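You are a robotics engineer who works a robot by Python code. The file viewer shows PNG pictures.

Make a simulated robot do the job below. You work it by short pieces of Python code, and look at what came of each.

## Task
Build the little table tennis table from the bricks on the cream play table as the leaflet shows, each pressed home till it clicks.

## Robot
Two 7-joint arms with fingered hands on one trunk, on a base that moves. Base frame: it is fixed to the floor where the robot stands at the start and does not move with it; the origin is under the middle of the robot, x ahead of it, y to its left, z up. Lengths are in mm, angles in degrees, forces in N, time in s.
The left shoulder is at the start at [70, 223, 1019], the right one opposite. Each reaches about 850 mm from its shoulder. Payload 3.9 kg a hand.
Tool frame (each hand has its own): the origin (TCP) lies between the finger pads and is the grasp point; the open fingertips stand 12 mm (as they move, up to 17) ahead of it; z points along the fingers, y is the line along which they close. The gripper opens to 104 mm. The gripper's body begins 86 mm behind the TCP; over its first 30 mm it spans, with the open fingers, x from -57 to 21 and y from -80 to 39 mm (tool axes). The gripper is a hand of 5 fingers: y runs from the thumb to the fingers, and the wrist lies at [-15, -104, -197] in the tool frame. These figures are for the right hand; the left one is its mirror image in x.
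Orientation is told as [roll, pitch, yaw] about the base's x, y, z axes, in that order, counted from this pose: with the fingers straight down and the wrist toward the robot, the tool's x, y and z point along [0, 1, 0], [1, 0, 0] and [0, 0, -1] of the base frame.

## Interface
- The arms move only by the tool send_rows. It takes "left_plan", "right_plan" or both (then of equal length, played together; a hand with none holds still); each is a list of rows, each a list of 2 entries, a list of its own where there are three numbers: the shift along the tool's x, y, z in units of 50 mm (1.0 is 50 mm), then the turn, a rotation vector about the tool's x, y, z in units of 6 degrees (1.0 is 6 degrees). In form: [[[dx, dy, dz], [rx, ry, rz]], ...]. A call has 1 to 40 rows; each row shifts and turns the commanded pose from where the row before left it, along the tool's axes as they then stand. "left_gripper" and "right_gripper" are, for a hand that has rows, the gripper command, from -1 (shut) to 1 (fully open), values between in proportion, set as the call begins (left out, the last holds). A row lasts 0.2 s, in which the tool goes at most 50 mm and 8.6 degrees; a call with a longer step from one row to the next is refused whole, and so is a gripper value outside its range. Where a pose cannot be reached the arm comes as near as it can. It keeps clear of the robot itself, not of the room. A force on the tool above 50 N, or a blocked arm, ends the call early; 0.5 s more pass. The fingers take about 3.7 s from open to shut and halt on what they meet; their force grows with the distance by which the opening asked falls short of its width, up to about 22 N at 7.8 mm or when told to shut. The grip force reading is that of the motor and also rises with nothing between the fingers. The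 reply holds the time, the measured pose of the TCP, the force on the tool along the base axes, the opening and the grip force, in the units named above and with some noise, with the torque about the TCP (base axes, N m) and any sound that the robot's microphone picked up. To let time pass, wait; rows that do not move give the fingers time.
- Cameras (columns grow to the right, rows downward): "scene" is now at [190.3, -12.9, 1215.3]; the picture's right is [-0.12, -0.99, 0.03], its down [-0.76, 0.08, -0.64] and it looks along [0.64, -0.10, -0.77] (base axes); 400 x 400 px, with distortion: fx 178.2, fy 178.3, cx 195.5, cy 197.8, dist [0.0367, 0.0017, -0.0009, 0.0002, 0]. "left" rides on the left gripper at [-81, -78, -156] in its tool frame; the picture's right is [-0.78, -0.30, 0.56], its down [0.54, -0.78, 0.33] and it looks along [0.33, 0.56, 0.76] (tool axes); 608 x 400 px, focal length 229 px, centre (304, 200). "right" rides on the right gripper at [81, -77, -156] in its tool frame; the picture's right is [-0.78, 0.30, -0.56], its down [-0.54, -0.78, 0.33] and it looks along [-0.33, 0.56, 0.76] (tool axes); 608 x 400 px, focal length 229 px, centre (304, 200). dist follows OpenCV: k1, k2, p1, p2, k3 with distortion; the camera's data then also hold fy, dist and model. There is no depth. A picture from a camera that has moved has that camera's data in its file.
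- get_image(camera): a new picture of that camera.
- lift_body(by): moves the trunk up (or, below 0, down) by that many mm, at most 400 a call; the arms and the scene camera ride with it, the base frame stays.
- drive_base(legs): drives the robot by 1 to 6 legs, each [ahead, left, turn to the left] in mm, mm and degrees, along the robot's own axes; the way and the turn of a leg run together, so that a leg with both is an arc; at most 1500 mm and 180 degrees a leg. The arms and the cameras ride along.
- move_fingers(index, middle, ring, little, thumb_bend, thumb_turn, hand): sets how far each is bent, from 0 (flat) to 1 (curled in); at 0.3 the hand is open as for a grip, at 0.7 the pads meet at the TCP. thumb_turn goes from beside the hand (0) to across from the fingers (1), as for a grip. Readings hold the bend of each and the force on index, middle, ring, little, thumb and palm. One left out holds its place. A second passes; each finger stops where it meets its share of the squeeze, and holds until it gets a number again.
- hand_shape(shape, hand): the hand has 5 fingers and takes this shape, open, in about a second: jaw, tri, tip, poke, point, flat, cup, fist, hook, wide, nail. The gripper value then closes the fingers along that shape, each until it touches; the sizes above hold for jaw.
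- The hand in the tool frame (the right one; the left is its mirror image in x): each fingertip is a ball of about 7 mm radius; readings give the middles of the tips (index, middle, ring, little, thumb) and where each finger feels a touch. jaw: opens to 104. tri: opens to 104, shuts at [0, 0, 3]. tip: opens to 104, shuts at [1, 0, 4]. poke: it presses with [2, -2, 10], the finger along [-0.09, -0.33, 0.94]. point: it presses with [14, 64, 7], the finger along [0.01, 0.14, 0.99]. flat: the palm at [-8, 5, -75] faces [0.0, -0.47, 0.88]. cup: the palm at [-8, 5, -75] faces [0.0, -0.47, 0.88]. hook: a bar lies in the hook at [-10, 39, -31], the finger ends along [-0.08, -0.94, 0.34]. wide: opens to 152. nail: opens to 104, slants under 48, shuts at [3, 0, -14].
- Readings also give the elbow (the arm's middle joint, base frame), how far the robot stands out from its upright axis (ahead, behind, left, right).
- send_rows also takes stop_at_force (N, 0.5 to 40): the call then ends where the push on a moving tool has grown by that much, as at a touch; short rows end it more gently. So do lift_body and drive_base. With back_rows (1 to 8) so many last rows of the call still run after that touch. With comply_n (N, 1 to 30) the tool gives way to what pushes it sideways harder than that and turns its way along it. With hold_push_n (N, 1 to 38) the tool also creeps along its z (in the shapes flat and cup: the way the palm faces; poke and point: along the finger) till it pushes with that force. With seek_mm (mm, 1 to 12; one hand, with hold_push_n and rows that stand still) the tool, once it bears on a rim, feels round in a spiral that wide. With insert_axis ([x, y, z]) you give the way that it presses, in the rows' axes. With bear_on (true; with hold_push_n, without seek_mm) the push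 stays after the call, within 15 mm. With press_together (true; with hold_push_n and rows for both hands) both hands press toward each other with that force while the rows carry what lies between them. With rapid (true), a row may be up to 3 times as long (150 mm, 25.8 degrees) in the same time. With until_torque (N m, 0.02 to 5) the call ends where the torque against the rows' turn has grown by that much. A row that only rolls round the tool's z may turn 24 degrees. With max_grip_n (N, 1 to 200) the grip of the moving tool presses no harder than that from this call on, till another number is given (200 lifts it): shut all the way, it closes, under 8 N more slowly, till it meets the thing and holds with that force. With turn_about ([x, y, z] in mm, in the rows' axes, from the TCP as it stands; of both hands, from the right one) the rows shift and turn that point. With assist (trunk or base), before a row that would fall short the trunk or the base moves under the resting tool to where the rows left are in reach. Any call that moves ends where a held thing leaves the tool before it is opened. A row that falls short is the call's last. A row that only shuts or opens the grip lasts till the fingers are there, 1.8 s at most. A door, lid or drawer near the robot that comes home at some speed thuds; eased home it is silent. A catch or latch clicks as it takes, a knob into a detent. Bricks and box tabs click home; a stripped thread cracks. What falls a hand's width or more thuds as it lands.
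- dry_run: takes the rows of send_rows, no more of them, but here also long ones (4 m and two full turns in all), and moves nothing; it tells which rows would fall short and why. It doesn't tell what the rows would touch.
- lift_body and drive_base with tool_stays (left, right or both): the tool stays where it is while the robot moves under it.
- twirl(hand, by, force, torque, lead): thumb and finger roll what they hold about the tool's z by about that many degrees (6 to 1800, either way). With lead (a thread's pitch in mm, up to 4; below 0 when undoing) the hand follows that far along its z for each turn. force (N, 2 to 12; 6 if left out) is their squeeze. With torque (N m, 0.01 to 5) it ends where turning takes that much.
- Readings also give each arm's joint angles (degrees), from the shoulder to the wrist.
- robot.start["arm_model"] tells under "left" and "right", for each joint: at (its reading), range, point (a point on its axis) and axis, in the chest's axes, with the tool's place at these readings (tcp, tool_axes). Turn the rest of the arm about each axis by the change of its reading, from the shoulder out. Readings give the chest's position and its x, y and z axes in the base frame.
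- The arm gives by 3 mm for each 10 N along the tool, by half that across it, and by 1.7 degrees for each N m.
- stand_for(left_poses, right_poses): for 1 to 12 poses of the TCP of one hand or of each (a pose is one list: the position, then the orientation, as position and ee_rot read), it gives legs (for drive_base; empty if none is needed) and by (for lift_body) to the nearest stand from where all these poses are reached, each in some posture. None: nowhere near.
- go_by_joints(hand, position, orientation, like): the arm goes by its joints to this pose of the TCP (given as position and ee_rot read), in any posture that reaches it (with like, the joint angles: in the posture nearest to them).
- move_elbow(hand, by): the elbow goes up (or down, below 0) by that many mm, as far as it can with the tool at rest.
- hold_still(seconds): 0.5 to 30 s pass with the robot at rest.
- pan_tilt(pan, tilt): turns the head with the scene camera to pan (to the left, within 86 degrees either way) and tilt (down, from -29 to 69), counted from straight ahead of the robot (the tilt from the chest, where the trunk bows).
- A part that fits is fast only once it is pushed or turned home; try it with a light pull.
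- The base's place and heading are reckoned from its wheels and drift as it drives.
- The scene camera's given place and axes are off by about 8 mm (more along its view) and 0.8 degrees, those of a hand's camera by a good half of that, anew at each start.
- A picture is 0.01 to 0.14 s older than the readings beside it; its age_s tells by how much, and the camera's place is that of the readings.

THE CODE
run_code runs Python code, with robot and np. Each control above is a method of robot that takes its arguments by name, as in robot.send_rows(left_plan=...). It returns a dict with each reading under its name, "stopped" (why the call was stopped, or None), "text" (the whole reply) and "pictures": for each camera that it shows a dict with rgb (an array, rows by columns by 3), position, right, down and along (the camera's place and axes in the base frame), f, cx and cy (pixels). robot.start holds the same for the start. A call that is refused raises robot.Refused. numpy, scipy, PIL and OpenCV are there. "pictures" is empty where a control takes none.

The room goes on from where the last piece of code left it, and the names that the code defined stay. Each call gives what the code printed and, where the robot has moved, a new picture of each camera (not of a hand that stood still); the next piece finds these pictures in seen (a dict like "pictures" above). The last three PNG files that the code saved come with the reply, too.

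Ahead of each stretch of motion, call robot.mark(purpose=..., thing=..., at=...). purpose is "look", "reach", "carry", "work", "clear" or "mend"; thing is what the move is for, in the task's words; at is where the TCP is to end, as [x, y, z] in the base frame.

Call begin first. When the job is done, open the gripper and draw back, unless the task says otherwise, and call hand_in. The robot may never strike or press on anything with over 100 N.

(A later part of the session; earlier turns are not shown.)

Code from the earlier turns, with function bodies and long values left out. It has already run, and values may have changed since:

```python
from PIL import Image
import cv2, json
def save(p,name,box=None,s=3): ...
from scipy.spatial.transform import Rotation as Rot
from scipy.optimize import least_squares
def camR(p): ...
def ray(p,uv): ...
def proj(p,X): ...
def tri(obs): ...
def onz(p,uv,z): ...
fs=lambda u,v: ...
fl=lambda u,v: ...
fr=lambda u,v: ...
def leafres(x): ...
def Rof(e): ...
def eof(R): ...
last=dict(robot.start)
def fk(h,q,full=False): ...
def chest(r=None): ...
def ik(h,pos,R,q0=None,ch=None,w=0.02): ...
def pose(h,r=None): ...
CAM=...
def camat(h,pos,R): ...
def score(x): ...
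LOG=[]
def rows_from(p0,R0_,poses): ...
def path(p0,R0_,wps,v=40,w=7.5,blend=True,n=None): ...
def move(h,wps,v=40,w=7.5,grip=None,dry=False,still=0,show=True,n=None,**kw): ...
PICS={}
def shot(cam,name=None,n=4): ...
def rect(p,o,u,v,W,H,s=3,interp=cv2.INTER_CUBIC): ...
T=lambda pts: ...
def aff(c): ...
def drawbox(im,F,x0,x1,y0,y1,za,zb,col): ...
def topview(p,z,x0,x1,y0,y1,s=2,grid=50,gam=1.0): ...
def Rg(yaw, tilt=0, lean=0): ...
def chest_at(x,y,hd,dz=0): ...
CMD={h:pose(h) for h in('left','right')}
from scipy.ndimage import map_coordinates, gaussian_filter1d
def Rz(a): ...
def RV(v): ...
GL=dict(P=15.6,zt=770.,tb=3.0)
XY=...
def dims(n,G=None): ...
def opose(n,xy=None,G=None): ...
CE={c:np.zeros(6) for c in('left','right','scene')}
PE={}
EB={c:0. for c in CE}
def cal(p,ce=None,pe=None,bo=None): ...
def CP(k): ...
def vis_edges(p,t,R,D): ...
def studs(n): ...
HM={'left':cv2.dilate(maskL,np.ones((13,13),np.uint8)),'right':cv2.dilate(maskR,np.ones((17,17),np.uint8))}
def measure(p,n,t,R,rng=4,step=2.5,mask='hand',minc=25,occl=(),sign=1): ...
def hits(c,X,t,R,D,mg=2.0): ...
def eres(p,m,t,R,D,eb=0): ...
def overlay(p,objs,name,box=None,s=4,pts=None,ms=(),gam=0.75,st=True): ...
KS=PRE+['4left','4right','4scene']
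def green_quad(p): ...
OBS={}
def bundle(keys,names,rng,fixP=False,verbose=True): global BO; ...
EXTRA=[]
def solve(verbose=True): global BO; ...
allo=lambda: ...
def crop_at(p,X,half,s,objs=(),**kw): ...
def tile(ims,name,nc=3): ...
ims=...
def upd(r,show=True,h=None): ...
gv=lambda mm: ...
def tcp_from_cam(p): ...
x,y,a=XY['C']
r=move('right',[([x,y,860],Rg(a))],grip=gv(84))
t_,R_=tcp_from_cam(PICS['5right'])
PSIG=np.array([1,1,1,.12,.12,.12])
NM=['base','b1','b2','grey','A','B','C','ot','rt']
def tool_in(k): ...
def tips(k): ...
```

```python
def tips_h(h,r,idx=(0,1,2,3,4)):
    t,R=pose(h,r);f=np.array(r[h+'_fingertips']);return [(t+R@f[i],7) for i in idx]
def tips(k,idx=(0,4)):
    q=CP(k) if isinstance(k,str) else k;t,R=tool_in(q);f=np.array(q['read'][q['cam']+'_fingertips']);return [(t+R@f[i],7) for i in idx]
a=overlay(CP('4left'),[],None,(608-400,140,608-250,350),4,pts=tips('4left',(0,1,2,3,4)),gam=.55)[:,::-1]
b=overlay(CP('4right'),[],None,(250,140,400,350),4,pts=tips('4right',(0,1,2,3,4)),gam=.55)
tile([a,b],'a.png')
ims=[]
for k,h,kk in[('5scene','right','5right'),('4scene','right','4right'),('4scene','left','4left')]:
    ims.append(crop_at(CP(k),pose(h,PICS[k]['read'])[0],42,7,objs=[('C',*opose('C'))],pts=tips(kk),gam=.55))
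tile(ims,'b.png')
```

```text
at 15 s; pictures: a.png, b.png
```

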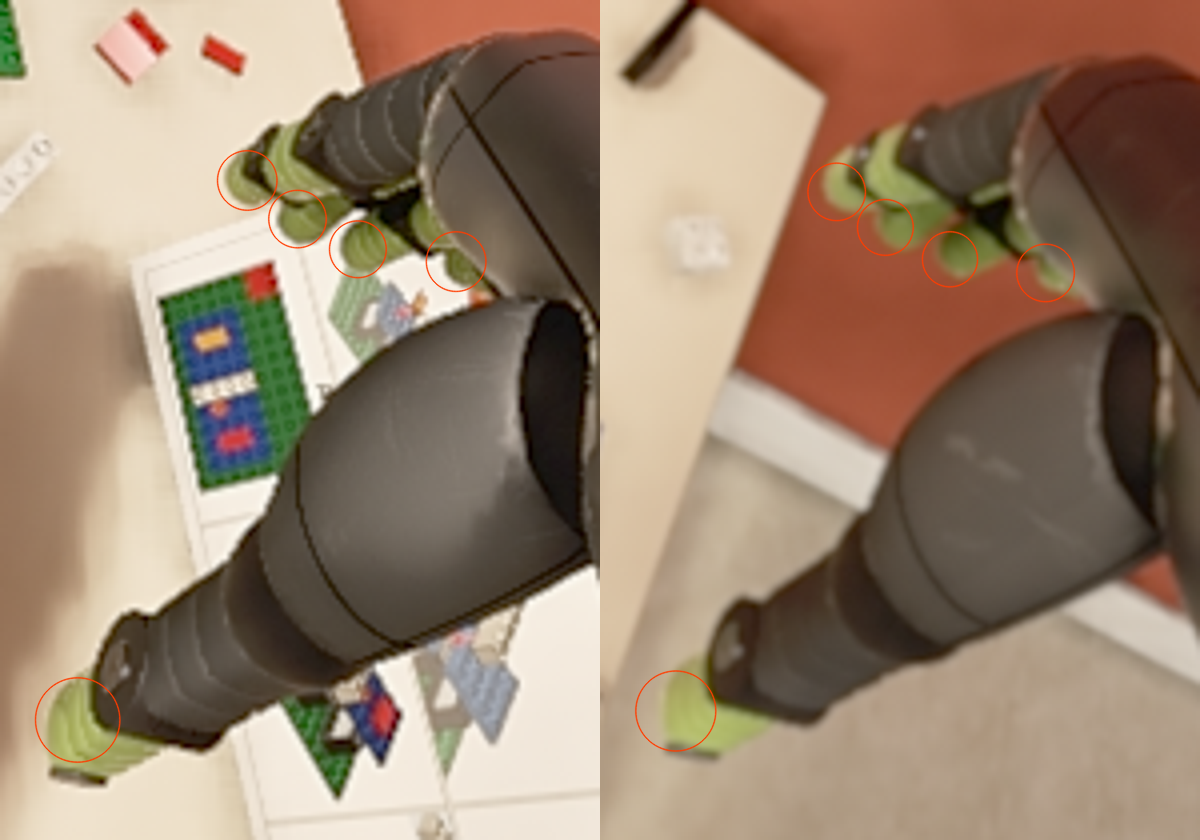

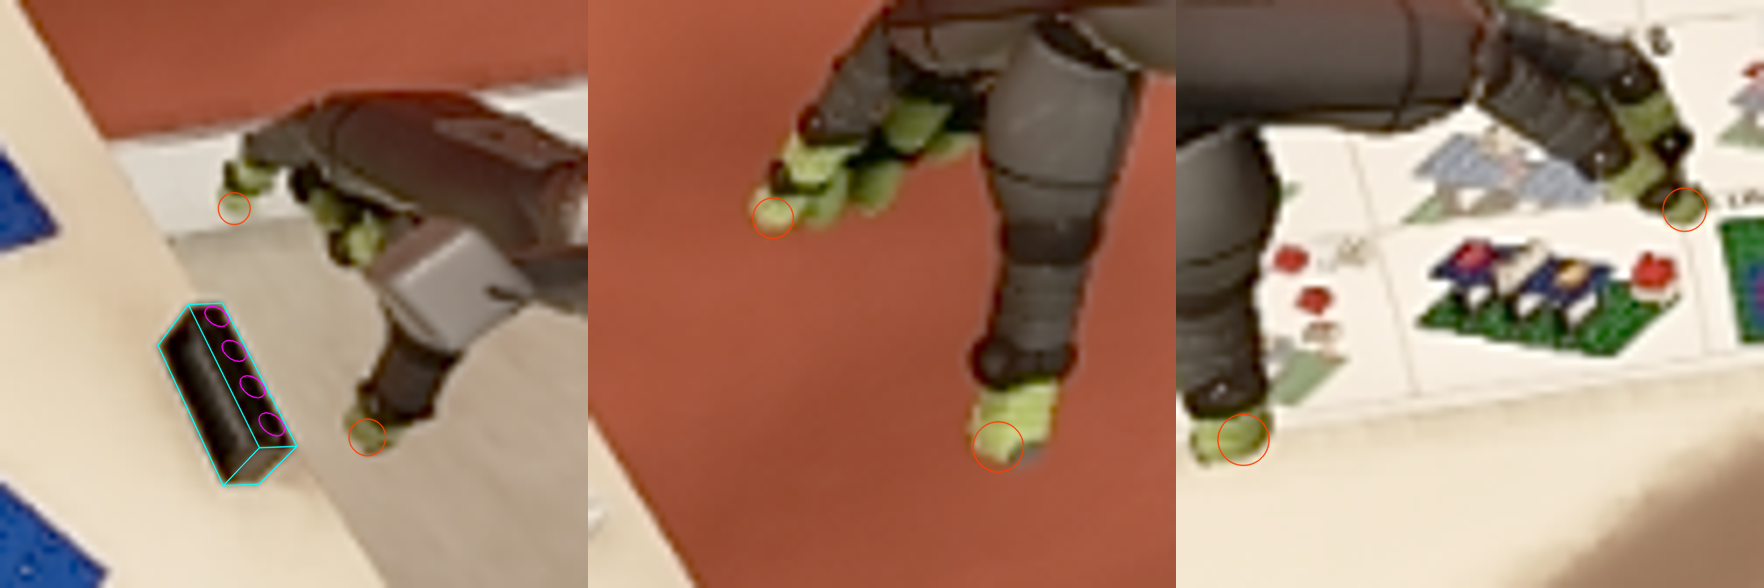

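```python
def tcam(h,ce):
    c,M=CAM[h];u,_,vt=np.linalg.svd(M);M=u@vt;c=c+M@ce[:3];M=M@RV(ce[3:]);return dict(position=c,right=M[:,0],down=M[:,1],along=M[:,2],f=229.,cx=304.,cy=200.,cam=h)
uL=lambda X,Y:(358-X/4-.5,140+Y/4-.5);uR=lambda X,Y:(250+X/4-.5,140+Y/4-.5)
tipL=np.array([uL(*a) for a in[(249,178),(301,217),(363,247)]]);tipR=np.array([uR(*a) for a in[(246,186),(296,227),(359,256)]])
fL=np.array(robot.start['left_fingertips'])[:3];fR=np.array(robot.start['right_fingertips'])[:3]
cor=[(uL(*a),uR(*b)) for a,b in[((126,670),(142,664)),((78,776),(92,751)),((450,85),(443,107)),((395,642),(385,628)),((560,303),(540,315))]]+[((67,299),(487,320))]
dep=[152,178,165,140,120,None]
def hand_con(ce,G,xy):
    cl,cr=tcam('left',ce['left']),tcam('right',ce['right'])
    el=(proj(cl,fL)-tipL).mean(0)*[-1,1];er=(proj(cr,fR)-tipR).mean(0)
    r=[(el+er)/2/1.2,(el-er)/0.6]
    for (a,b),dd in zip(cor,dep):
        o1,d1=ray(cl,a);o2,d2=ray(cr,b);o1=o1*[-1,1,1];d1=d1*[-1,1,1]
        n=np.cross(o2-o1,d1);n/=np.linalg.norm(n);r.append([n@d2*229/0.8])
    a,b=cor[1];o1,d1=ray(cl,a);X=(o1+d1*(3-o1[2])/d1[2])*[-1,1,1];r.append((proj(cr,X)[0]-b)/0.7)
    return np.concatenate(r)
print(hand_con(CE,GL,XY))
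EXTRA[:]=[lambda ce,G,xy:(G['P']-16)/0.005,lambda ce,G,xy:(G['tb']-6.4)/0.05,hand_con]
solve();print(hand_con(CE,GL,XY));print({n:np.round(v,1).tolist() for n,v in XY.items()},PE['5right'],tool_in('5right')[0])
```

```text
[ -1.36   0.57   2.58  -0.38  -1.48   4.12  -2.32   2.39  -0.19 -14.61  -6.08   4.93]
cost 394 {'P': np.float64(16.0), 'zt': np.float64(760.76), 'tb': np.float64(6.37)} [0.   1.63 0.05] BO [ 0.57 -2.45 -0.04] EB [-0.45 -0.68 -0.17]
left [-2.29  4.78  6.01  0.69 -0.08  0.07] [0.82 0.73 1.7  0.07 0.07 0.08]
right [ 1.05 -1.18 -2.45 -0.7   0.47  0.15] [0.84 0.73 1.76 0.07 0.08 0.08]
scene [ 0.65 -2.88 10.69 -0.23  0.96  0.32] [1.3  1.49 1.84 0.11 0.12 0.1 ]
{'0left': 0.12, '0right': 0.12, 'scene1': 0.07, 'l2': 0.1, '3left': 0.1, '3right': 0.11, '3scene': 0.07, '4left': 0.09, '4right': 0.09, '4scene': 0.07, '5right': 0.15}
[-0.79 -0.5  -0.46  0.5  -0.94 -1.77  0.15  2.24  2.11 -2.78  0.88  4.72]
{'base': [717.5, -54.6, 11.5], 'A': [885.5, -14.3, 8.6], 'B': [1017.4, -139.2, 2.0], 'C': [649.8, -319.0, 5.3], 'grey': [583.4, 155.3, 48.6], 'b1': [756.7, -238.1, 19.5], 'b2': [576.9, -207.1, 46.1], 'w4': [722, 106, -30], 'rt': [908.0, 54.4, 37.4], 'ot': [496.8, -6.3, -21.1], 'w2': [925, -238, 45], 'sl': [838, 42, -22]} [-1.51  0.37 -0.88  0.1  -0.06  0.11] [ 649.76 -318.59  859.53]
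at 15 s; pictures: none, as the robot has not moved
```

```python
def hand_con(ce,G,xy):
    cl,cr=tcam('left',ce['left']),tcam('right',ce['right'])
    el=(proj(cl,fL)-tipL).mean(0)*[-1,1];er=(proj(cr,fR)-tipR).mean(0)
    return np.r_[(el+er)/2/1.2,(el-er)/0.8]
EXTRA[2]=hand_con
solve();print(hand_con(CE,GL,XY));print(XY['C'],PE['5right'],tool_in('5right')[0])
def sync(k):
    q=CP(k) if isinstance(k,str) else k;h=q['cam'];t,R=tool_in(q);print('sync',h,t-CMD[h][0],np.degrees(Rot.from_matrix(R@CMD[h][1].T).as_rotvec()));CMD[h]=(t,R)
sync('5right')
x,y,a=XY['C'];zg=GL['zt']+27
r=move('right',[([x,y,zg+30],Rg(a))],v=25)
r=move('right',[([x,y,zg],Rg(a))],v=8,stop_at_force=4)
for c in('right','scene'): shot(c,'6'+c,8)
bundle(['6right'],['base','b1','b2','B'],4,verbose=False);bundle(['6right'],['base','b1','b2','B'],2)
print(XY['C'],PE['6right'],tool_in('6right')[0],last['right_fingertips'])
overlay(CP('6right'),allo(),'a.png',(220,130,400,340),5,pts=tips('6right'))
tile([crop_at(CP('6scene'),[x,y,zg],36,9,objs=[('C',*opose('C'))],pts=tips('6right'),gam=.55)],'b.png')
```

```text
cost 357 {'P': np.float64(16.0), 'zt': np.float64(760.18), 'tb': np.float64(6.38)} [0.   1.64 0.05] BO [ 0.37 -3.68 -0.03] EB [-0.45 -0.68 -0.17]
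left [-1.12  3.03  6.8   0.32 -0.24 -0.13] [0.91 0.85 1.72 0.1  0.08 0.11]
right [ 1.95 -0.31 -1.37 -0.31  0.31 -0.02] [0.96 0.79 1.89 0.1  0.09 0.11]
scene [ 3.19 -2.91 11.68 -0.22  0.69  0.09] [1.48 1.49 1.86 0.11 0.14 0.12]
{'0left': 0.13, '0right': 0.12, 'scene1': 0.07, 'l2': 0.11, '3left': 0.11, '3right': 0.11, '3scene': 0.07, '4left': 0.09, '4right': 0.09, '4scene': 0.07, '5right': 0.14}
[-0.59 -0.1   0.52 -0.23]
[ 651.91 -319.49    5.6 ] [-0.27  0.44 -1.15  0.01  0.03  0.06] [ 650.68 -318.83  859.23]
sync right [-2.04  3.79 -0.77] [-0.15 -0.13  0.31]
right t 16.2 pos [652.1, -320.8, 818.7] rot [0.0, 0.1, 5.4] F [0.3, -0.2, 0.0] T [0.0, -0.04, 0.0] gap 85.7 gf 0.0 ff [0.0, 0.1, 0.0, 0.0, 0.0, 0.0]
right t 18.1 pos [652.2, -320.9, 790.1] rot [0.0, -0.1, 5.3] F [0.7, -0.3, -0.3] T [0.01, -0.01, 0.0] gap 85.7 gf 0.0 ff [0.1, 0.0, 0.1, 0.0, 0.0, 0.1]
cost 444 {'P': np.float64(16.0), 'zt': np.float64(760.94), 'tb': np.float64(6.37)} [0.   1.63 0.05] BO [ 1.44 -3.96 -0.  ] EB [-0.48 -0.7  -0.19]
left [-0.9   2.42  6.83  0.27 -0.28 -0.17] [0.91 0.84 1.72 0.09 0.08 0.11]
right [ 1.54 -0.15 -1.41 -0.17  0.32 -0.01] [0.95 0.78 1.88 0.09 0.09 0.11]
scene [ 3.95 -2.93 12.44 -0.19  0.61  0.06] [1.46 1.49 1.86 0.11 0.14 0.12]
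{'0left': 0.14, '0right': 0.14, 'scene1': 0.07, 'l2': 0.11, '3left': 0.1, '3right': 0.12, '3scene': 0.07, '4left': 0.11, '4right': 0.11, '4scene': 0.07, '5right': 0.14, '6right': 0.25}
[ 652.95 -318.82    5.66] [-2.24  0.55  0.41  0.13 -0.18  0.02] [ 650.3  -318.8   789.66] [[-0.2, 48.6, 4.8], [-8.8, -4.5, -46.6], [-24.4, -6.7, -56.5], [-36.8, -7.6, -61.6], [-0.3, -50.0, 3.0]]
at 18 s; pictures: scene, right, a.png, b.png
```

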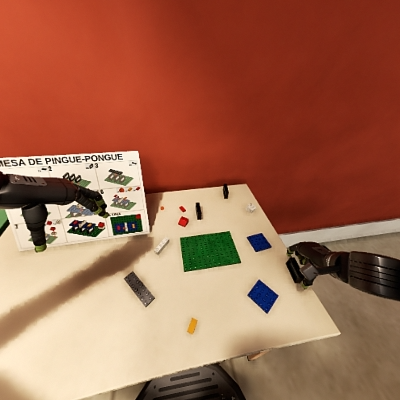

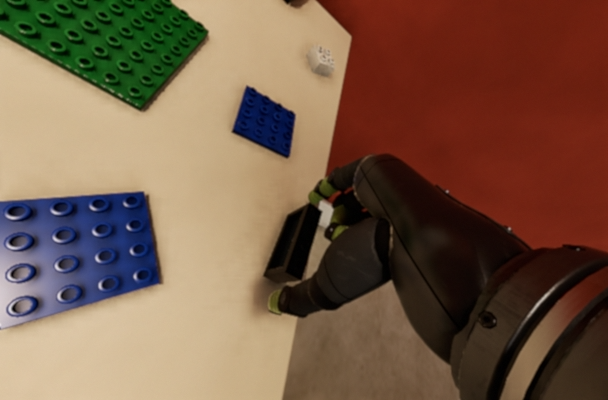

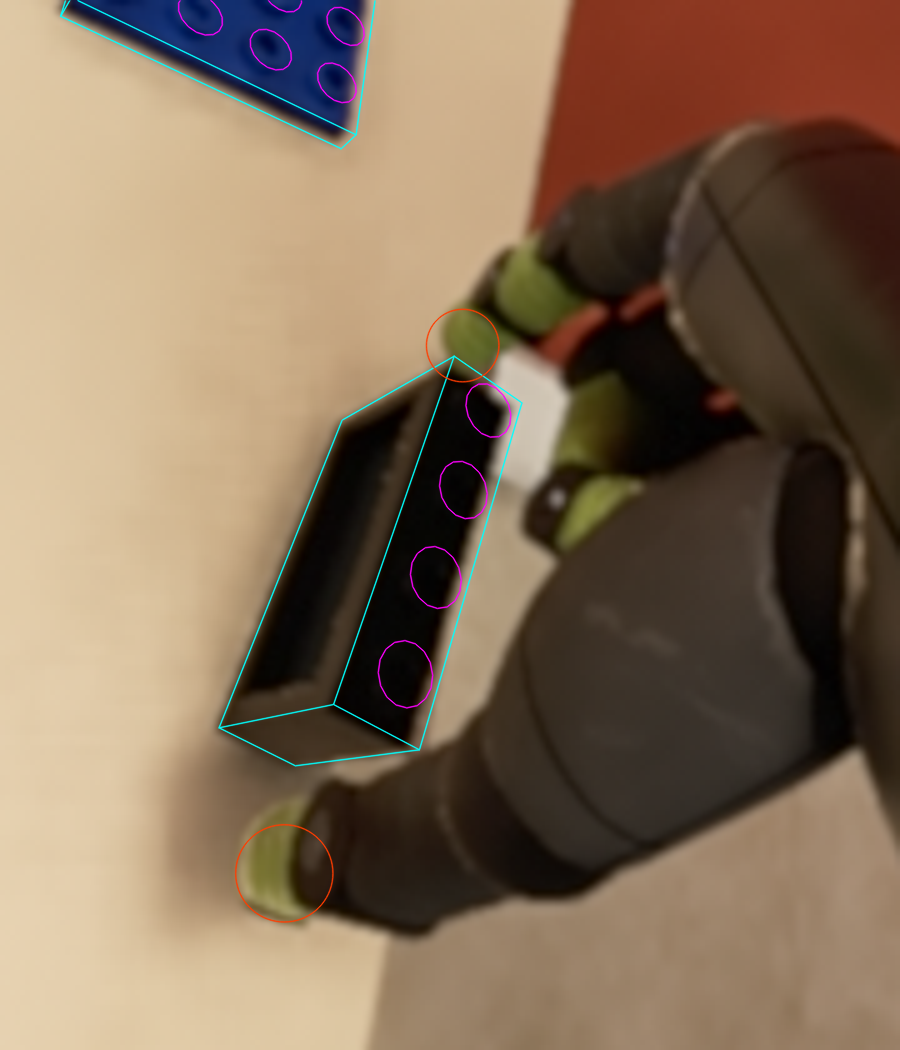

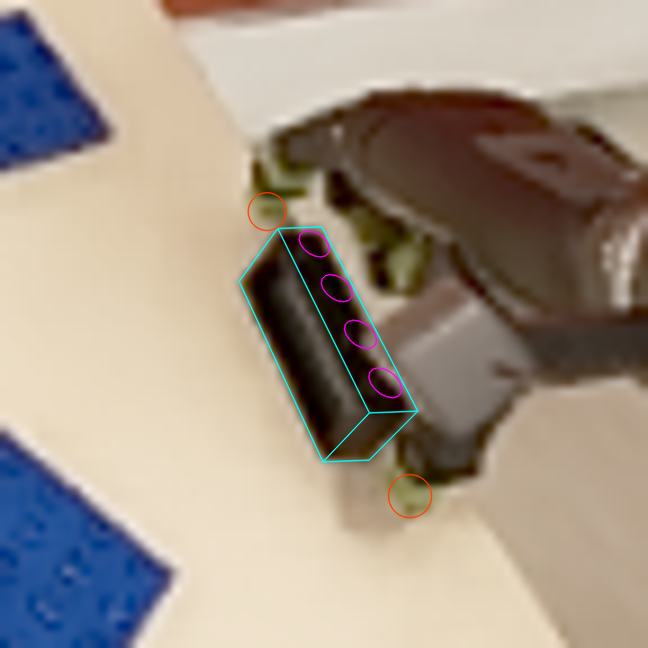

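```python
def fit_obj(ps,n,t,R,dof=(0,1,5),sig=None,rngs=(3,2,1.5),verbose=True,eb=None,**kw):
    "fit the pose of part n in calibrated pictures ps; dof out of x y z rx ry rz (world axes, about the part's middle)"
    D=dims(n);dof=list(dof);t=np.array(t,float);x=np.zeros(len(dof));mid=np.array([0,0,D[2]/2])
    sg=np.array([5,5,5,5,5,5.] if sig is None else sig)[dof]
    def P_(x):
        f=np.zeros(6);f[dof]=x;R2=RV(f[3:])@R;return t+R@mid+f[:3]-R2@mid,R2
    for rg in rngs:
        ms=[measure(p,n,*P_(x),rng=rg,**{**kw,**({'mask':p['mask']} if 'mask' in p else {})}) for p in ps]
        def res(x):
            e=np.concatenate([eres(p,m,*P_(x),D,EB[p['cam']] if eb is None else eb) for p,m in zip(ps,ms)])/.3
            return np.r_[np.sign(e)*np.sqrt(2*np.log1p(e*e/2)),x/sg]
        o=least_squares(res,x);x=o.x
    if verbose:print(n,'d',x,'sd',np.sqrt(np.diag(np.linalg.inv(o.jac.T@o.jac))),'n',[len(m) for m in ms],'med',round(float(np.median(np.abs(o.fun))*.3),2))
    return (*P_(x),ms)
def polymask(polys):
    m=np.zeros((400,608),np.uint8);[cv2.fillPoly(m,[np.array(p_,np.int32)],1) for p_ in polys];return m
q=CP('6right');q['mask']=polymask([[(300,170),(345,170),(345,212),(322,212),(310,203),(300,203)],[(262,292),(300,284),(340,240),(400,240),(300,330),(262,330)]])
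t,R,ms=fit_obj([q],'C',*opose('C'));print(t,np.degrees(np.arctan2(R[1,0],R[0,0])))
t2,R2,ms2=fit_obj([q,CP('6scene')],'C',*opose('C'),dof=(0,1,2,5));print(t2)
tt,RR=tool_in(q);print('in tool',RR.T@(t-tt))
overlay(q,[('C',t,R)],'a.png',(240,170,360,320),6,pts=tips(q),ms=ms,gam=.5)
overlay(q,allo(),'b.png',(0,0,230,340),4.5,ms=[OBS['6right','base'],OBS['6right','b2']])
```

```text
C d [-1.35  1.02  0.06] sd [0.08 0.04 0.12] n [70] med 0.09
[ 651.6  -317.8   760.94] 5.722973124285881
C d [-1.18  0.84 -0.42  0.09] sd [0.14 0.14 0.31 0.12] n [71, 21] med 0.08
[ 651.76 -317.98  760.52]
in tool [ 0.84  1.25 28.73]
at 18 s; pictures: a.png, b.png
```

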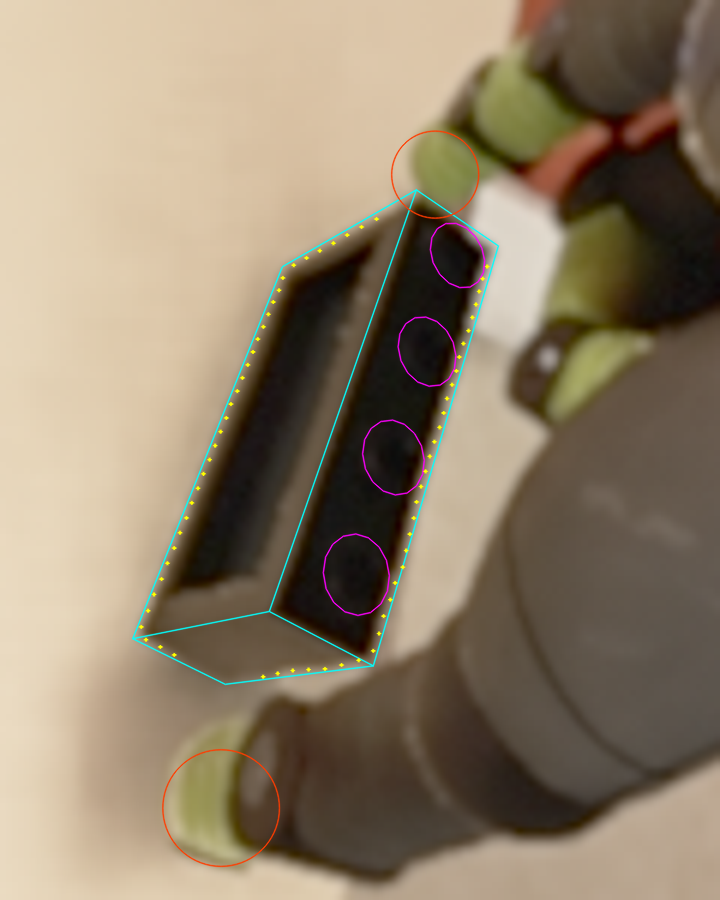

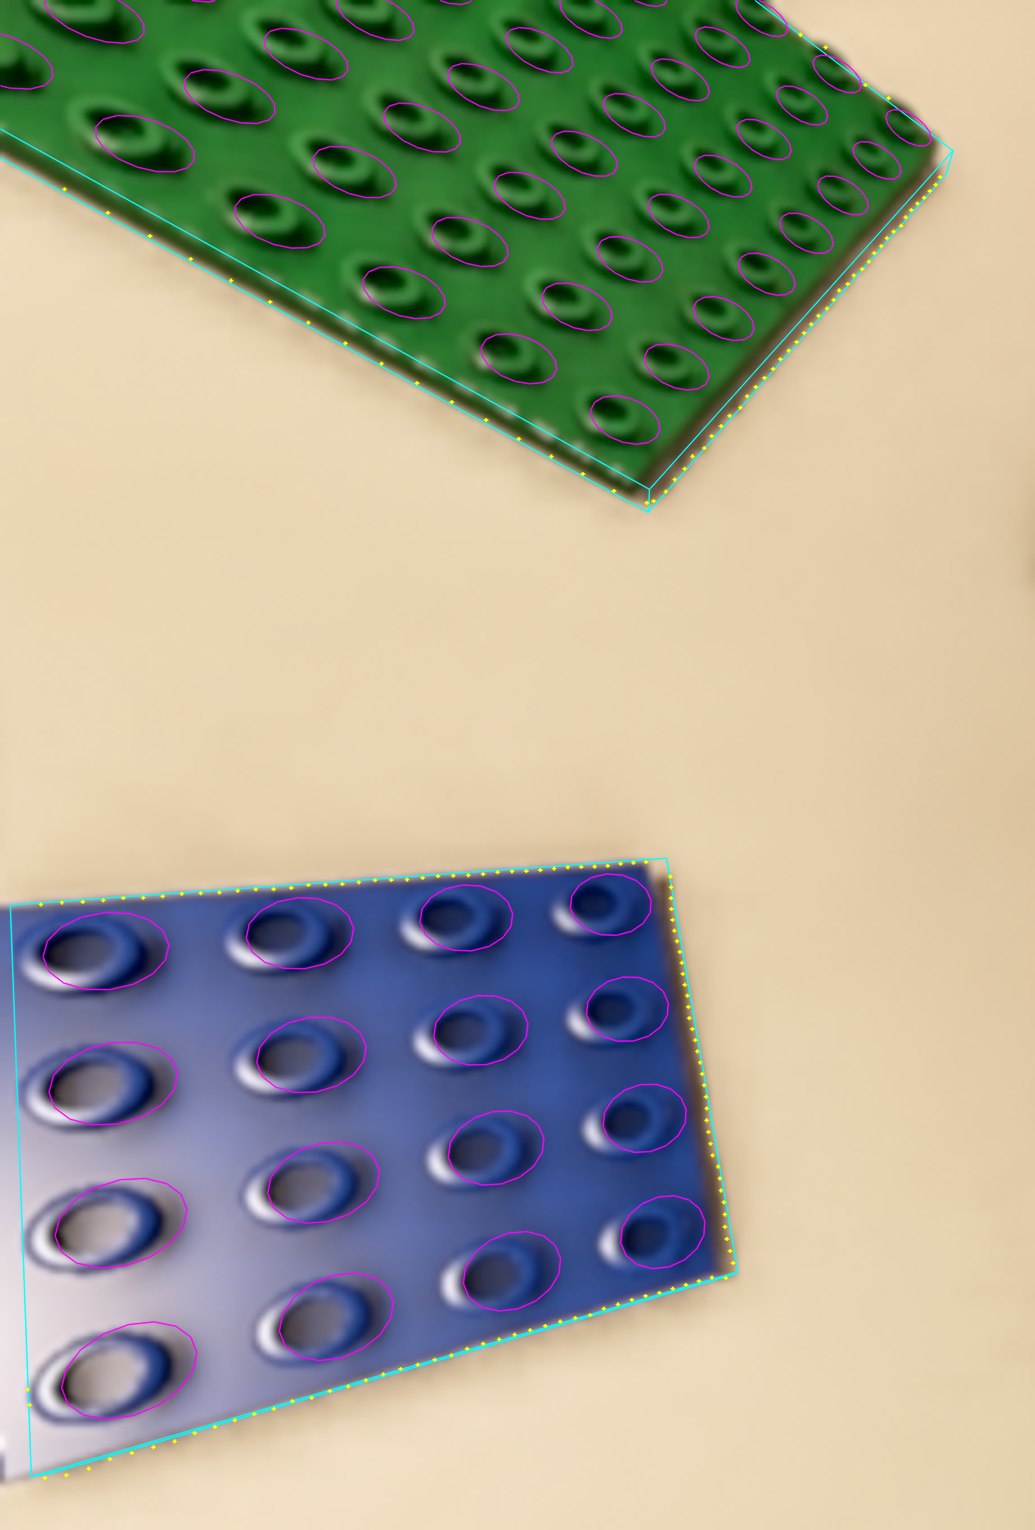

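```python
_measure0=measure
def measure(p,n,t,R,**kw):
    m=_measure0(p,n,t,R,**kw)
    if n in('base','b1','b2','grey') and len(m):
        u=m[:,3:5]-1.3*m[:,5:7];c=np.stack([map_coordinates(p['rgb'][...,k],[u[:,1],u[:,0]],order=1) for k in range(3)],1)+3
        if n=='base':bad=c[:,0]/c[:,1]>1.12
        elif n=='grey':bad=c[:,0]/c[:,2]>1.7
        else:bad=c[:,0]/c[:,2]>1.45
        m=m[~bad]
    return m
AN=np.linspace(0,2*np.pi,32,endpoint=False);RD=np.stack([np.cos(AN),np.sin(AN),0*AN],1)
RI,RO=2.9,4.7
def stud_score(p,g,C,offs):
    sc=0
    for r_,w in((RI,1.),(RO,1.)):
        v=[]
        for dr in(-.45,.45):
            X=C+offs[:,None,:]+RD[None]*(r_+dr);uv=proj(p,X.reshape(-1,3));v.append(map_coordinates(g,[uv[:,1],uv[:,0]],order=1).reshape(len(offs),-1))
        sc=sc+w*np.sqrt(np.abs(v[1]-v[0])+.01).mean(1)
    return sc
def mstuds(p,n,t,R,rng=1.5,mask='hand',occl=(),minpx=0.62):
    g=np.log(p['rgb'].sum(2)+40);H,W=g.shape;out=[]
    if 'mask' in p:mask=p['mask']
    if isinstance(mask,str):mask=HM.get(p['cam'])
    k=np.arange(-rng,rng+.01,.25);offs=np.array([[a,b,0] for a in k for b in k])
    for s in studs(n):
        l=s+[0,0,3.2];C=t+R@l
        if (C-p['position'])@p['along']<30:continue
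        uv=proj(p,C+RD*6.5)
        if uv.min()<1 or uv[:,0].max()>W-2 or uv[:,1].max()>H-2:continue
        if np.linalg.norm(uv-uv.mean(0),axis=1).min()<6.5*minpx:continue
        if mask is not None and mask[uv[:,1].astype(int),uv[:,0].astype(int)].any():continue
        if any(hits(p['position'],C,*o,mg=6.5) for o in occl):continue
        sc=stud_score(p,g,C,offs);i=sc.argmax()
        if np.abs(offs[i]).max()>rng-.1:continue
        w=np.clip(sc-(sc[i]-.25*(sc[i]-np.median(sc))),0,None)*(np.linalg.norm(offs-offs[i],axis=1)<.8);o=(offs*w[:,None]).sum(0)/w.sum()
        u=proj(p,C+o)[0];ln=l/dims(n)
        out+= [np.r_[ln,u,1.0001,0],np.r_[ln,u,0,1.0001]]
    return np.array(out).reshape(-1,7)
def eres(p,m,t,R,D,eb=0): return ((proj(p,t+(m[:,:3]*D)@R.T)-m[:,3:5])*m[:,5:7]).sum(1)+eb*(m[:,5:7].max(1)<1.00005)
def meas_all(p,n,t,R,rng=2,**kw):
    k2={k:v for k,v in kw.items() if k in('mask','occl')}
    if 'mask' in p:kw={**kw,'mask':p['mask']}
    a=measure(p,n,t,R,rng=rng,**kw) if n not in('w4','w2','sl') else np.zeros((0,7))
    return np.r_[a,mstuds(p,n,t,R,rng=min(3.5,max(1.25,rng*.75)),**k2)] if n not in'ABC' else a
def bundle(keys,names,rng,verbose=True):
    for k in keys:
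        for n in names:
            m=meas_all(CP(k),n,*opose(n),rng=rng)
            if len(m)>3:OBS[k,n]=m
            else:OBS.pop((k,n),None)
    solve(verbose)
for n in('base','b1','b2','B'):OBS.pop(('6right',n),None)
PE.pop('6right');solve(False)
bundle(['6right'],['base','b1','b2'],4,verbose=False)
bundle(KS+['5right'],NM,2,verbose=False);bundle(['6right'],['base','b1','b2'],2)
q2=CP('6right');q2['mask']=q['mask'];q=q2
t,R,ms=fit_obj([q],'C',*opose('C'));tt,RR=tool_in(q);print(t,tt,'in tool',RR.T@(t-tt),PE['6right'])
overlay(q,allo(),'b.png',(0,0,230,340),4.5,ms=[OBS['6right','base'],OBS['6right','b2']])
```

```text
cost 414 {'P': np.float64(16.0), 'zt': np.float64(759.93), 'tb': np.float64(6.45)} [0.   1.63 0.04] BO [ 0.47 -3.91 -0.01] EB [-0.45 -0.68 -0.17]
left [-1.23  3.05  7.1   0.32 -0.24 -0.15] [0.91 0.84 1.72 0.09 0.08 0.11]
right [ 1.87 -0.24 -1.27 -0.3   0.35 -0.07] [0.95 0.78 1.88 0.09 0.09 0.11]
scene [ 3.52 -3.17 11.88 -0.24  0.67  0.09] [1.49 1.49 1.86 0.11 0.14 0.12]
{'0left': 0.12, '0right': 0.12, 'scene1': 0.08, 'l2': 0.11, '3left': 0.1, '3right': 0.11, '3scene': 0.07, '4left': 0.1, '4right': 0.09, '4scene': 0.07, '5right': 0.17, '6right': 0.21}
C d [-0.03  0.27  0.03] sd [0.09 0.04 0.13] n [70] med 0.15
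[ 652.43 -319.56  759.93] [ 651.34 -320.05  788.23] in tool [ 0.46  1.07 28.31] [-0.86  0.02 -1.16 -0.11 -0.07 -0.01]
at 18 s; pictures: b.png
```

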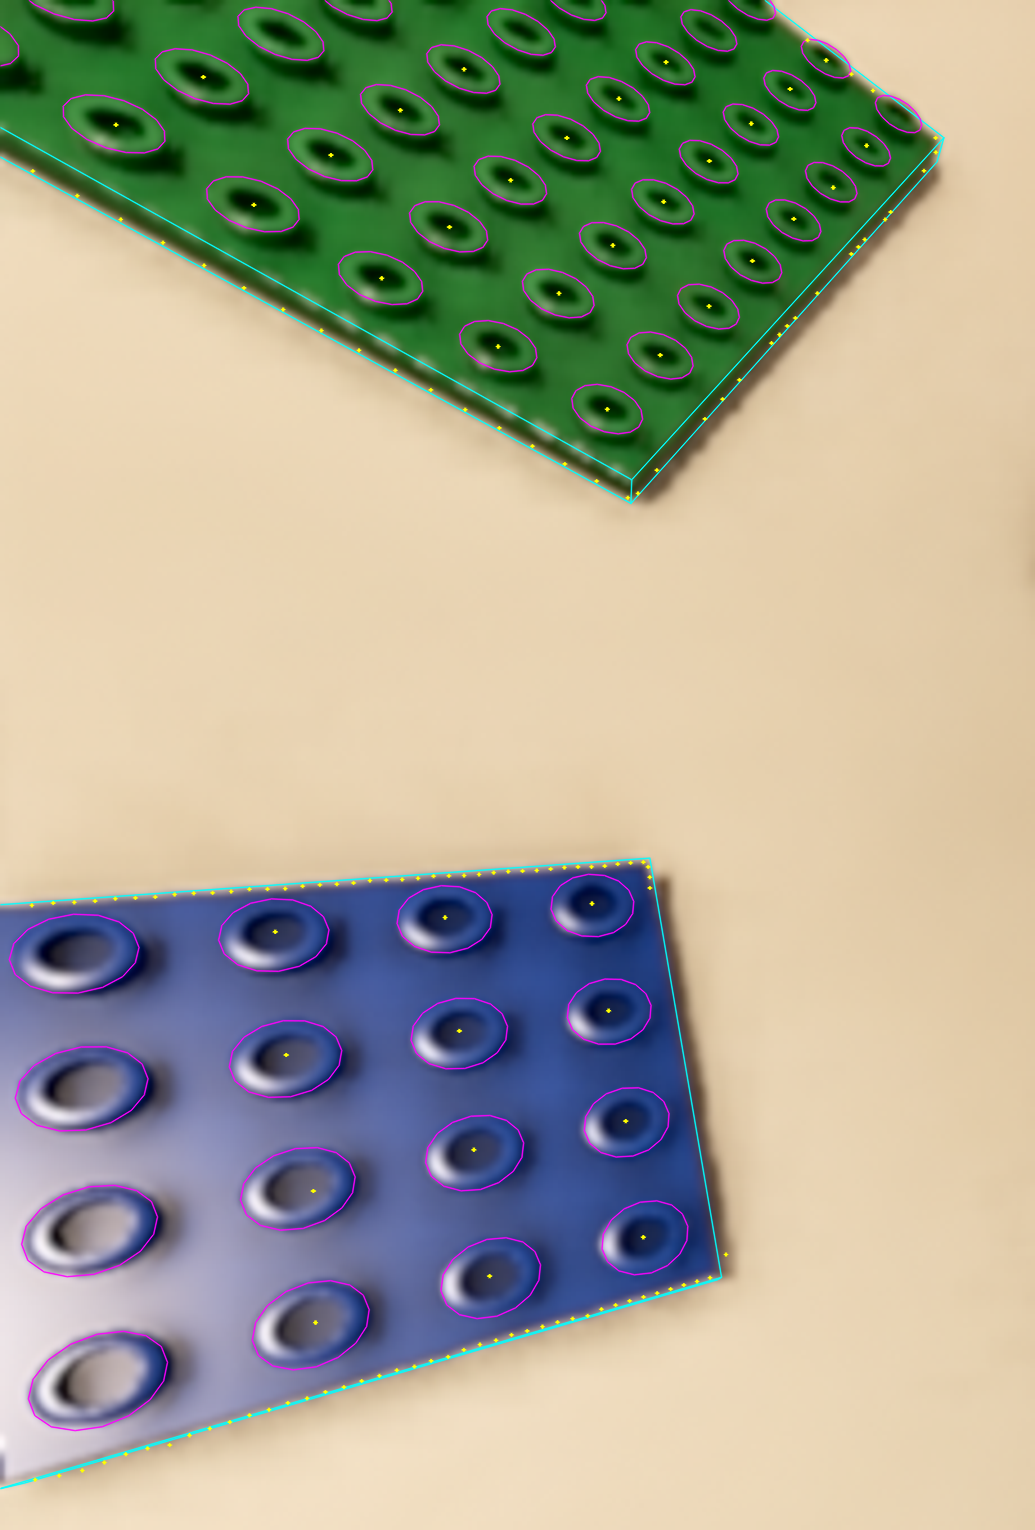

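```python
sync(q)
x,y,a=XY['C'];tg=np.array([t[0],t[1],GL['zt']+25])+Rg(a)@[0.2,0.7,0]
r=move('right',[(tg,Rg(a))],n=1,still=6,grip=-1)
print(r['text'])
def locate(k,names=None,rngs=(4,2,1.5),verbose=True,mask=None,occl=()):
    "refine the pose of picture k against the parts whose places are known"
    p=PICS[k];x=PE.get(k,np.zeros(6))
    if mask is not None:p['mask']=mask
    for rg in rngs:
        ms={n:meas_all(cal(p,pe=x),n,*opose(n),rng=rg,occl=[o for o in occl]+[(*opose(b),dims(b)) for b in BUILT if b!=n and opose(b)[0][2]+dims(b)[2]>opose(n)[0][2]+dims(n)[2]+1]) for n in names}
        ms={n:(m[m[:,5:7].max(1)>1.00005] if n in BUILT else m) for n,m in ms.items()}
        def res(x):
            q=cal(p,pe=x);e=np.concatenate([eres(q,m,*opose(n),dims(n),EB[p['cam']]) for n,m in ms.items() if len(m)])/.3
            return np.r_[np.sign(e)*np.sqrt(2*np.log1p(e*e/2))*.7,x/PSIG]
        o=least_squares(res,x);x=o.x
    PE[k]=x;p['ms']=ms
    if verbose:print(k,'pe',x,{n:len(m) for n,m in ms.items()},'med',round(float(np.median(np.abs(o.fun))*.3/.7),2))
    return CP(k)
BUILT=[]
for c in('right','scene'): shot(c,'7'+c,8)
q=locate('7right',['base','b1','b2']);tt,RR=tool_in(q);print(tt)
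overlay(q,[('C',t,R)],'a.png',(240,170,360,320),6,pts=tips(q),gam=.5)
```

```text
sync right [-0.57 -0.56  1.06] [-0.15 -0.14 -0.19]
right t 20.0 pos [653.8, -322.2, 786.6] rot [0.4, 0.0, 5.3] F [-0.4, -0.1, 0.5] T [-0.02, 0.03, 0.03] gap 57.2 gf 22.1 ff [20.7, 0.0, 0.0, 0.1, 20.7, 0.0]
  STOP: None {'left_mean force': [0.1, -0.03, 0.01], 'right_mean force': [0.19, -0.03, -0.01], 'right_touch': [[-0.9, 29.1, 4.2], None, None, None, [-0.3, -34.2, 2.4]]}
time_s: 20.0
left_position: [599.9, 237.7, 1020.5]
left_ee_rot: [0.2, 0.2, -41.2]
left_ft_force: [0.7, 0.9, 0.1]
left_mean force: [0.1, -0.03, 0.01]
left_ft_torque: [-0.02, 0.0, 0.02]
left_finger_gap: 103.6
left_gripper_force: 0.1
left_shape: jaw
left_bend: [0.3, 0.3, 0.3, 0.3, 0.3, 0.97]
left_finger forces: [0.0, 0.0, 0.0, 0.0, 0.0, 0.0]
left_fingertips: [[-5.3, 58.2, 2.5], [11.6, 59.0, 4.0], [28.2, 59.2, 0.1], [42.6, 57.2, -19.1], [-0.5, -59.0, 2.8]]
left_joint angles: [70.0, 58.8, -38.1, 124.5, 90.0, -85.5, 9.2]
left_elbow: [356.6, 507.5, 1056.1]
right_position: [653.8, -322.2, 786.6]
right_ee_rot: [0.4, 0.0, 5.3]
right_ft_force: [-0.4, -0.1, 0.5]
right_mean force: [0.19, -0.03, -0.01]
right_ft_torque: [-0.02, 0.03, 0.03]
right_finger_gap: 57.2
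right_gripper_force: 22.1
right_shape: tip
right_bend: [0.49, 0.96, 0.98, 0.99, 0.46, 1.0]
right_finger forces: [20.7, 0.0, 0.0, 0.1, 20.7, 0.0]
right_fingertips: [[-0.6, 34.1, 4.0], [-8.9, -2.8, -52.3], [-25.4, -6.7, -60.3], [-36.2, -7.3, -66.0], [0.4, -38.2, 2.0]]
right_touch: [[-0.9, 29.1, 4.2], -, -, -, [-0.3, -34.2, 2.4]]
right_joint angles: [11.2, 94.3, -40.1, 131.3, 28.5, -43.5, 75.1]
right_elbow: [383.7, -551.3, 1132.1]
right joints allow a turn about the tool's z of: [110.0, -30.0]
trunk travel left (down, up): [-237.0, 154.0]
robot x, y, heading: [241.0, -18.9, 10.0]
stands out: [477.0, 400.0, 575.0, 621.0]
chest position: [236.1, -18.6, 1121.5]
chest axes: [[0.9817, 0.1699, -0.0866], [-0.1705, 0.9854, 0.0005], [0.0854, 0.0142, 0.9962]]
head pan, tilt: [-7.2, 37.8]
7right pe [-0.43 -0.1  -1.11 -0.13 -0.14  0.08] {'base': 106, 'b1': 93, 'b2': 102} med 0.2
[ 653.11 -319.83  785.08]
at 20 s; pictures: scene, right, a.png
```

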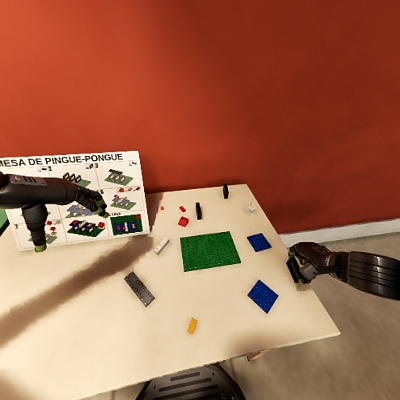

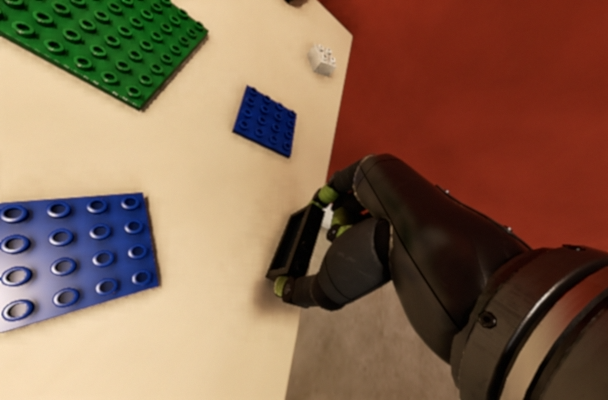

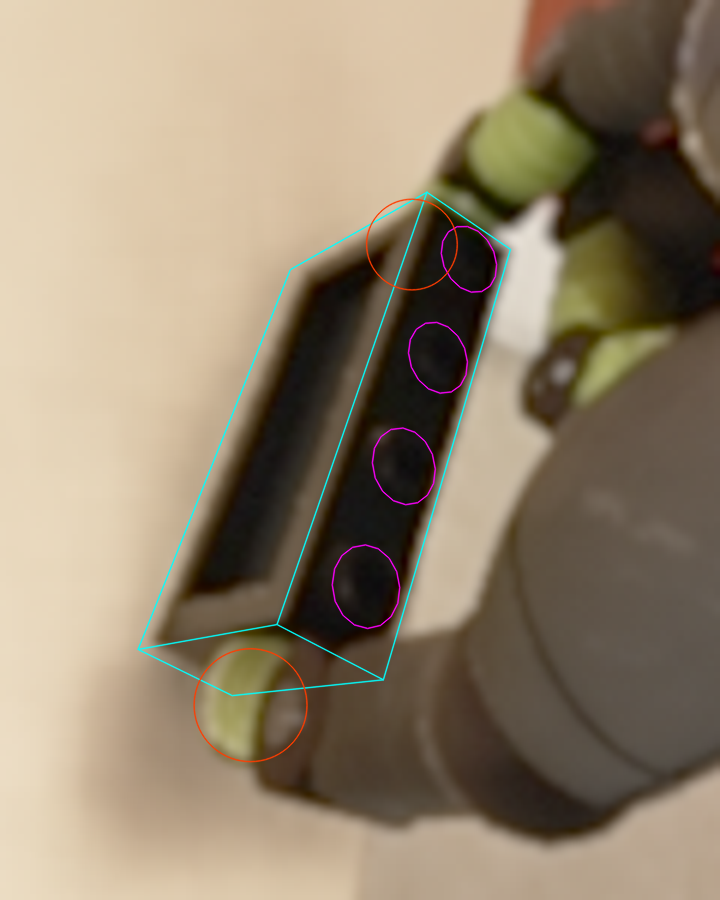

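```python
MF=polymask([[(300,170),(350,170),(350,212),(325,212),(310,203),(300,203)],[(268,283),(280,274),(315,270),(325,222),(400,222),(400,330),(268,330)]])
q['mask']=MF
t,R,ms=fit_obj([q],'C',t-RR@[0,2,0],R);print('in tool',RR.T@(t-tt),eof(RR),np.degrees(np.arctan2(R[1,0],R[0,0])))
t3,R3,ms=fit_obj([q,CP('7scene')],'C',t,R,dof=range(6),sig=[3,3,.5,3,3,3])
INH=(RR.T@(t-tt),RR.T@R)
def cell(col,row,z=0):
    "world place of grid point (col,row as middles; 0..11, 0..7), z over the base plate's top"
    t,R=opose('base');return t+R@np.array([(row+.5-4)*16,-(col+.5-6)*16,6.4+z])
def tool_for(tt_,Rt,inh): R=Rt@inh[1].T;return tt_-R@inh[0],R
TG={'C':(8,2.5,0,0)}
def target(n): c,r_,z,a=TG[n];return cell(c,r_,z),Rz(XY['base'][2]+a)
pt,Rt=tool_for(*target('C'),INH);print(pt,eof(Rt))
sync(q);p0,R0_=CMD['right'];up=np.array([0,0,1.])
robot.mark(purpose='carry',thing='black window frame',at=pt.tolist())
move('right',[(p0+50*up,R0_),(pt+50*up,Rt),(pt+14*up,Rt)],v=28)
print(last['right_touch'],last['right_joint angles'])
for c in('right','left','scene'): shot(c,'8'+c,8)
```

```text
C d [ 2.98 -0.78 -0.53] sd [0.13 0.05 0.16] n [61] med 0.28
in tool [-0.9   0.19 25.15] [ 0.39 -0.11  5.45] 5.118055431759325
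C d [ 0.14  0.06 -0.22 -1.36  0.12 -0.23] sd [0.23 0.17 0.37 0.21 0.75 0.34] n [61, 19] med 0.09
[710.61 -96.54 791.48] [ 0.39 -0.11 12.2 ]
sync right [ 0.   -0.54  0.15] [ 0.4  -0.07 -0.17]
right t 23.4 pos [712.0, -97.2, 802.3] rot [0.1, 0.3, 12.4] F [-0.2, 0.6, -0.3] T [-0.01, -0.02, -0.02] gap 55.9 gf 22.6 ff [21.5, 0.1, 0.1, 0.0, 21.5, 0.1]
  STOP: None {'right_touch': [[-0.6, 30.4, 4.1], None, None, None, [0.1, -34.2, 2.8]]}
[[-0.6, 30.4, 4.1], None, None, None, [0.1, -34.2, 2.8]] [38.5, 40.1, -47.1, 123.1, 24.3, -88.1, 53.3]
at 23 s; pictures: scene, right
```

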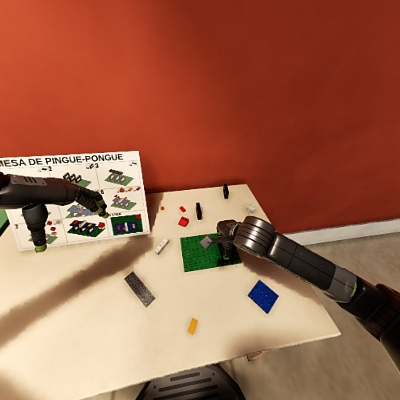

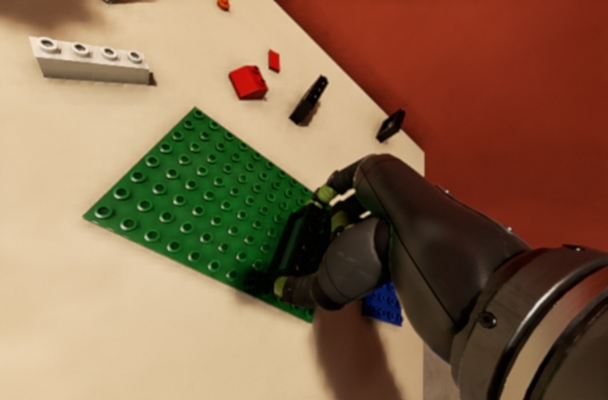

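```python
shot('right','8right',24);shot('left','8left',24)
MH=polymask([[(255,275),(283,208),(310,188),(370,145),(608,145),(608,400),(400,400),(380,310),(325,320),(265,305)]])
q=locate('8right',['base','A','B','rt'],mask=MH);tt,RR=tool_in(q);print(tt,eof(RR))
ML=HM['left'].copy();ML[:112,360:]=1
ql=locate('8left',['base','A','B','rt','grey','ot'],mask=ML)
t,R=tt+RR@INH[0],RR@INH[1]
a=overlay(q,[('C',t,R),('base',*opose('base'))],None,(220,170,360,330),6,gam=.4)
b=crop_at(ql,t+[0,0,20],40,12,objs=[('C',t,R),('base',*opose('base'))],gam=.45)
tile([a,b],'a.png');print(t-target('C')[0])
tile([overlay(q,[],None,(220,170,360,330),6,gam=.4),crop_at(ql,t+[0,0,20],40,12,gam=.45)],'b.png')
```

```text
8right pe [-0.31  0.34 -0.63  0.12 -0.06 -0.31] {'base': 216, 'A': 42, 'B': 30, 'rt': 22} med 0.15
[709.59 -96.02 800.56] [ 0.24  0.21 12.21]
8left pe [-0.06 -0.71 -0.55 -0.01  0.03 -0.05] {'base': 58, 'A': 22, 'B': 17, 'rt': 8, 'grey': 62, 'ot': 26} med 0.13
[-1.13  0.43  9.08]
at 23 s; pictures: a.png, b.png
```

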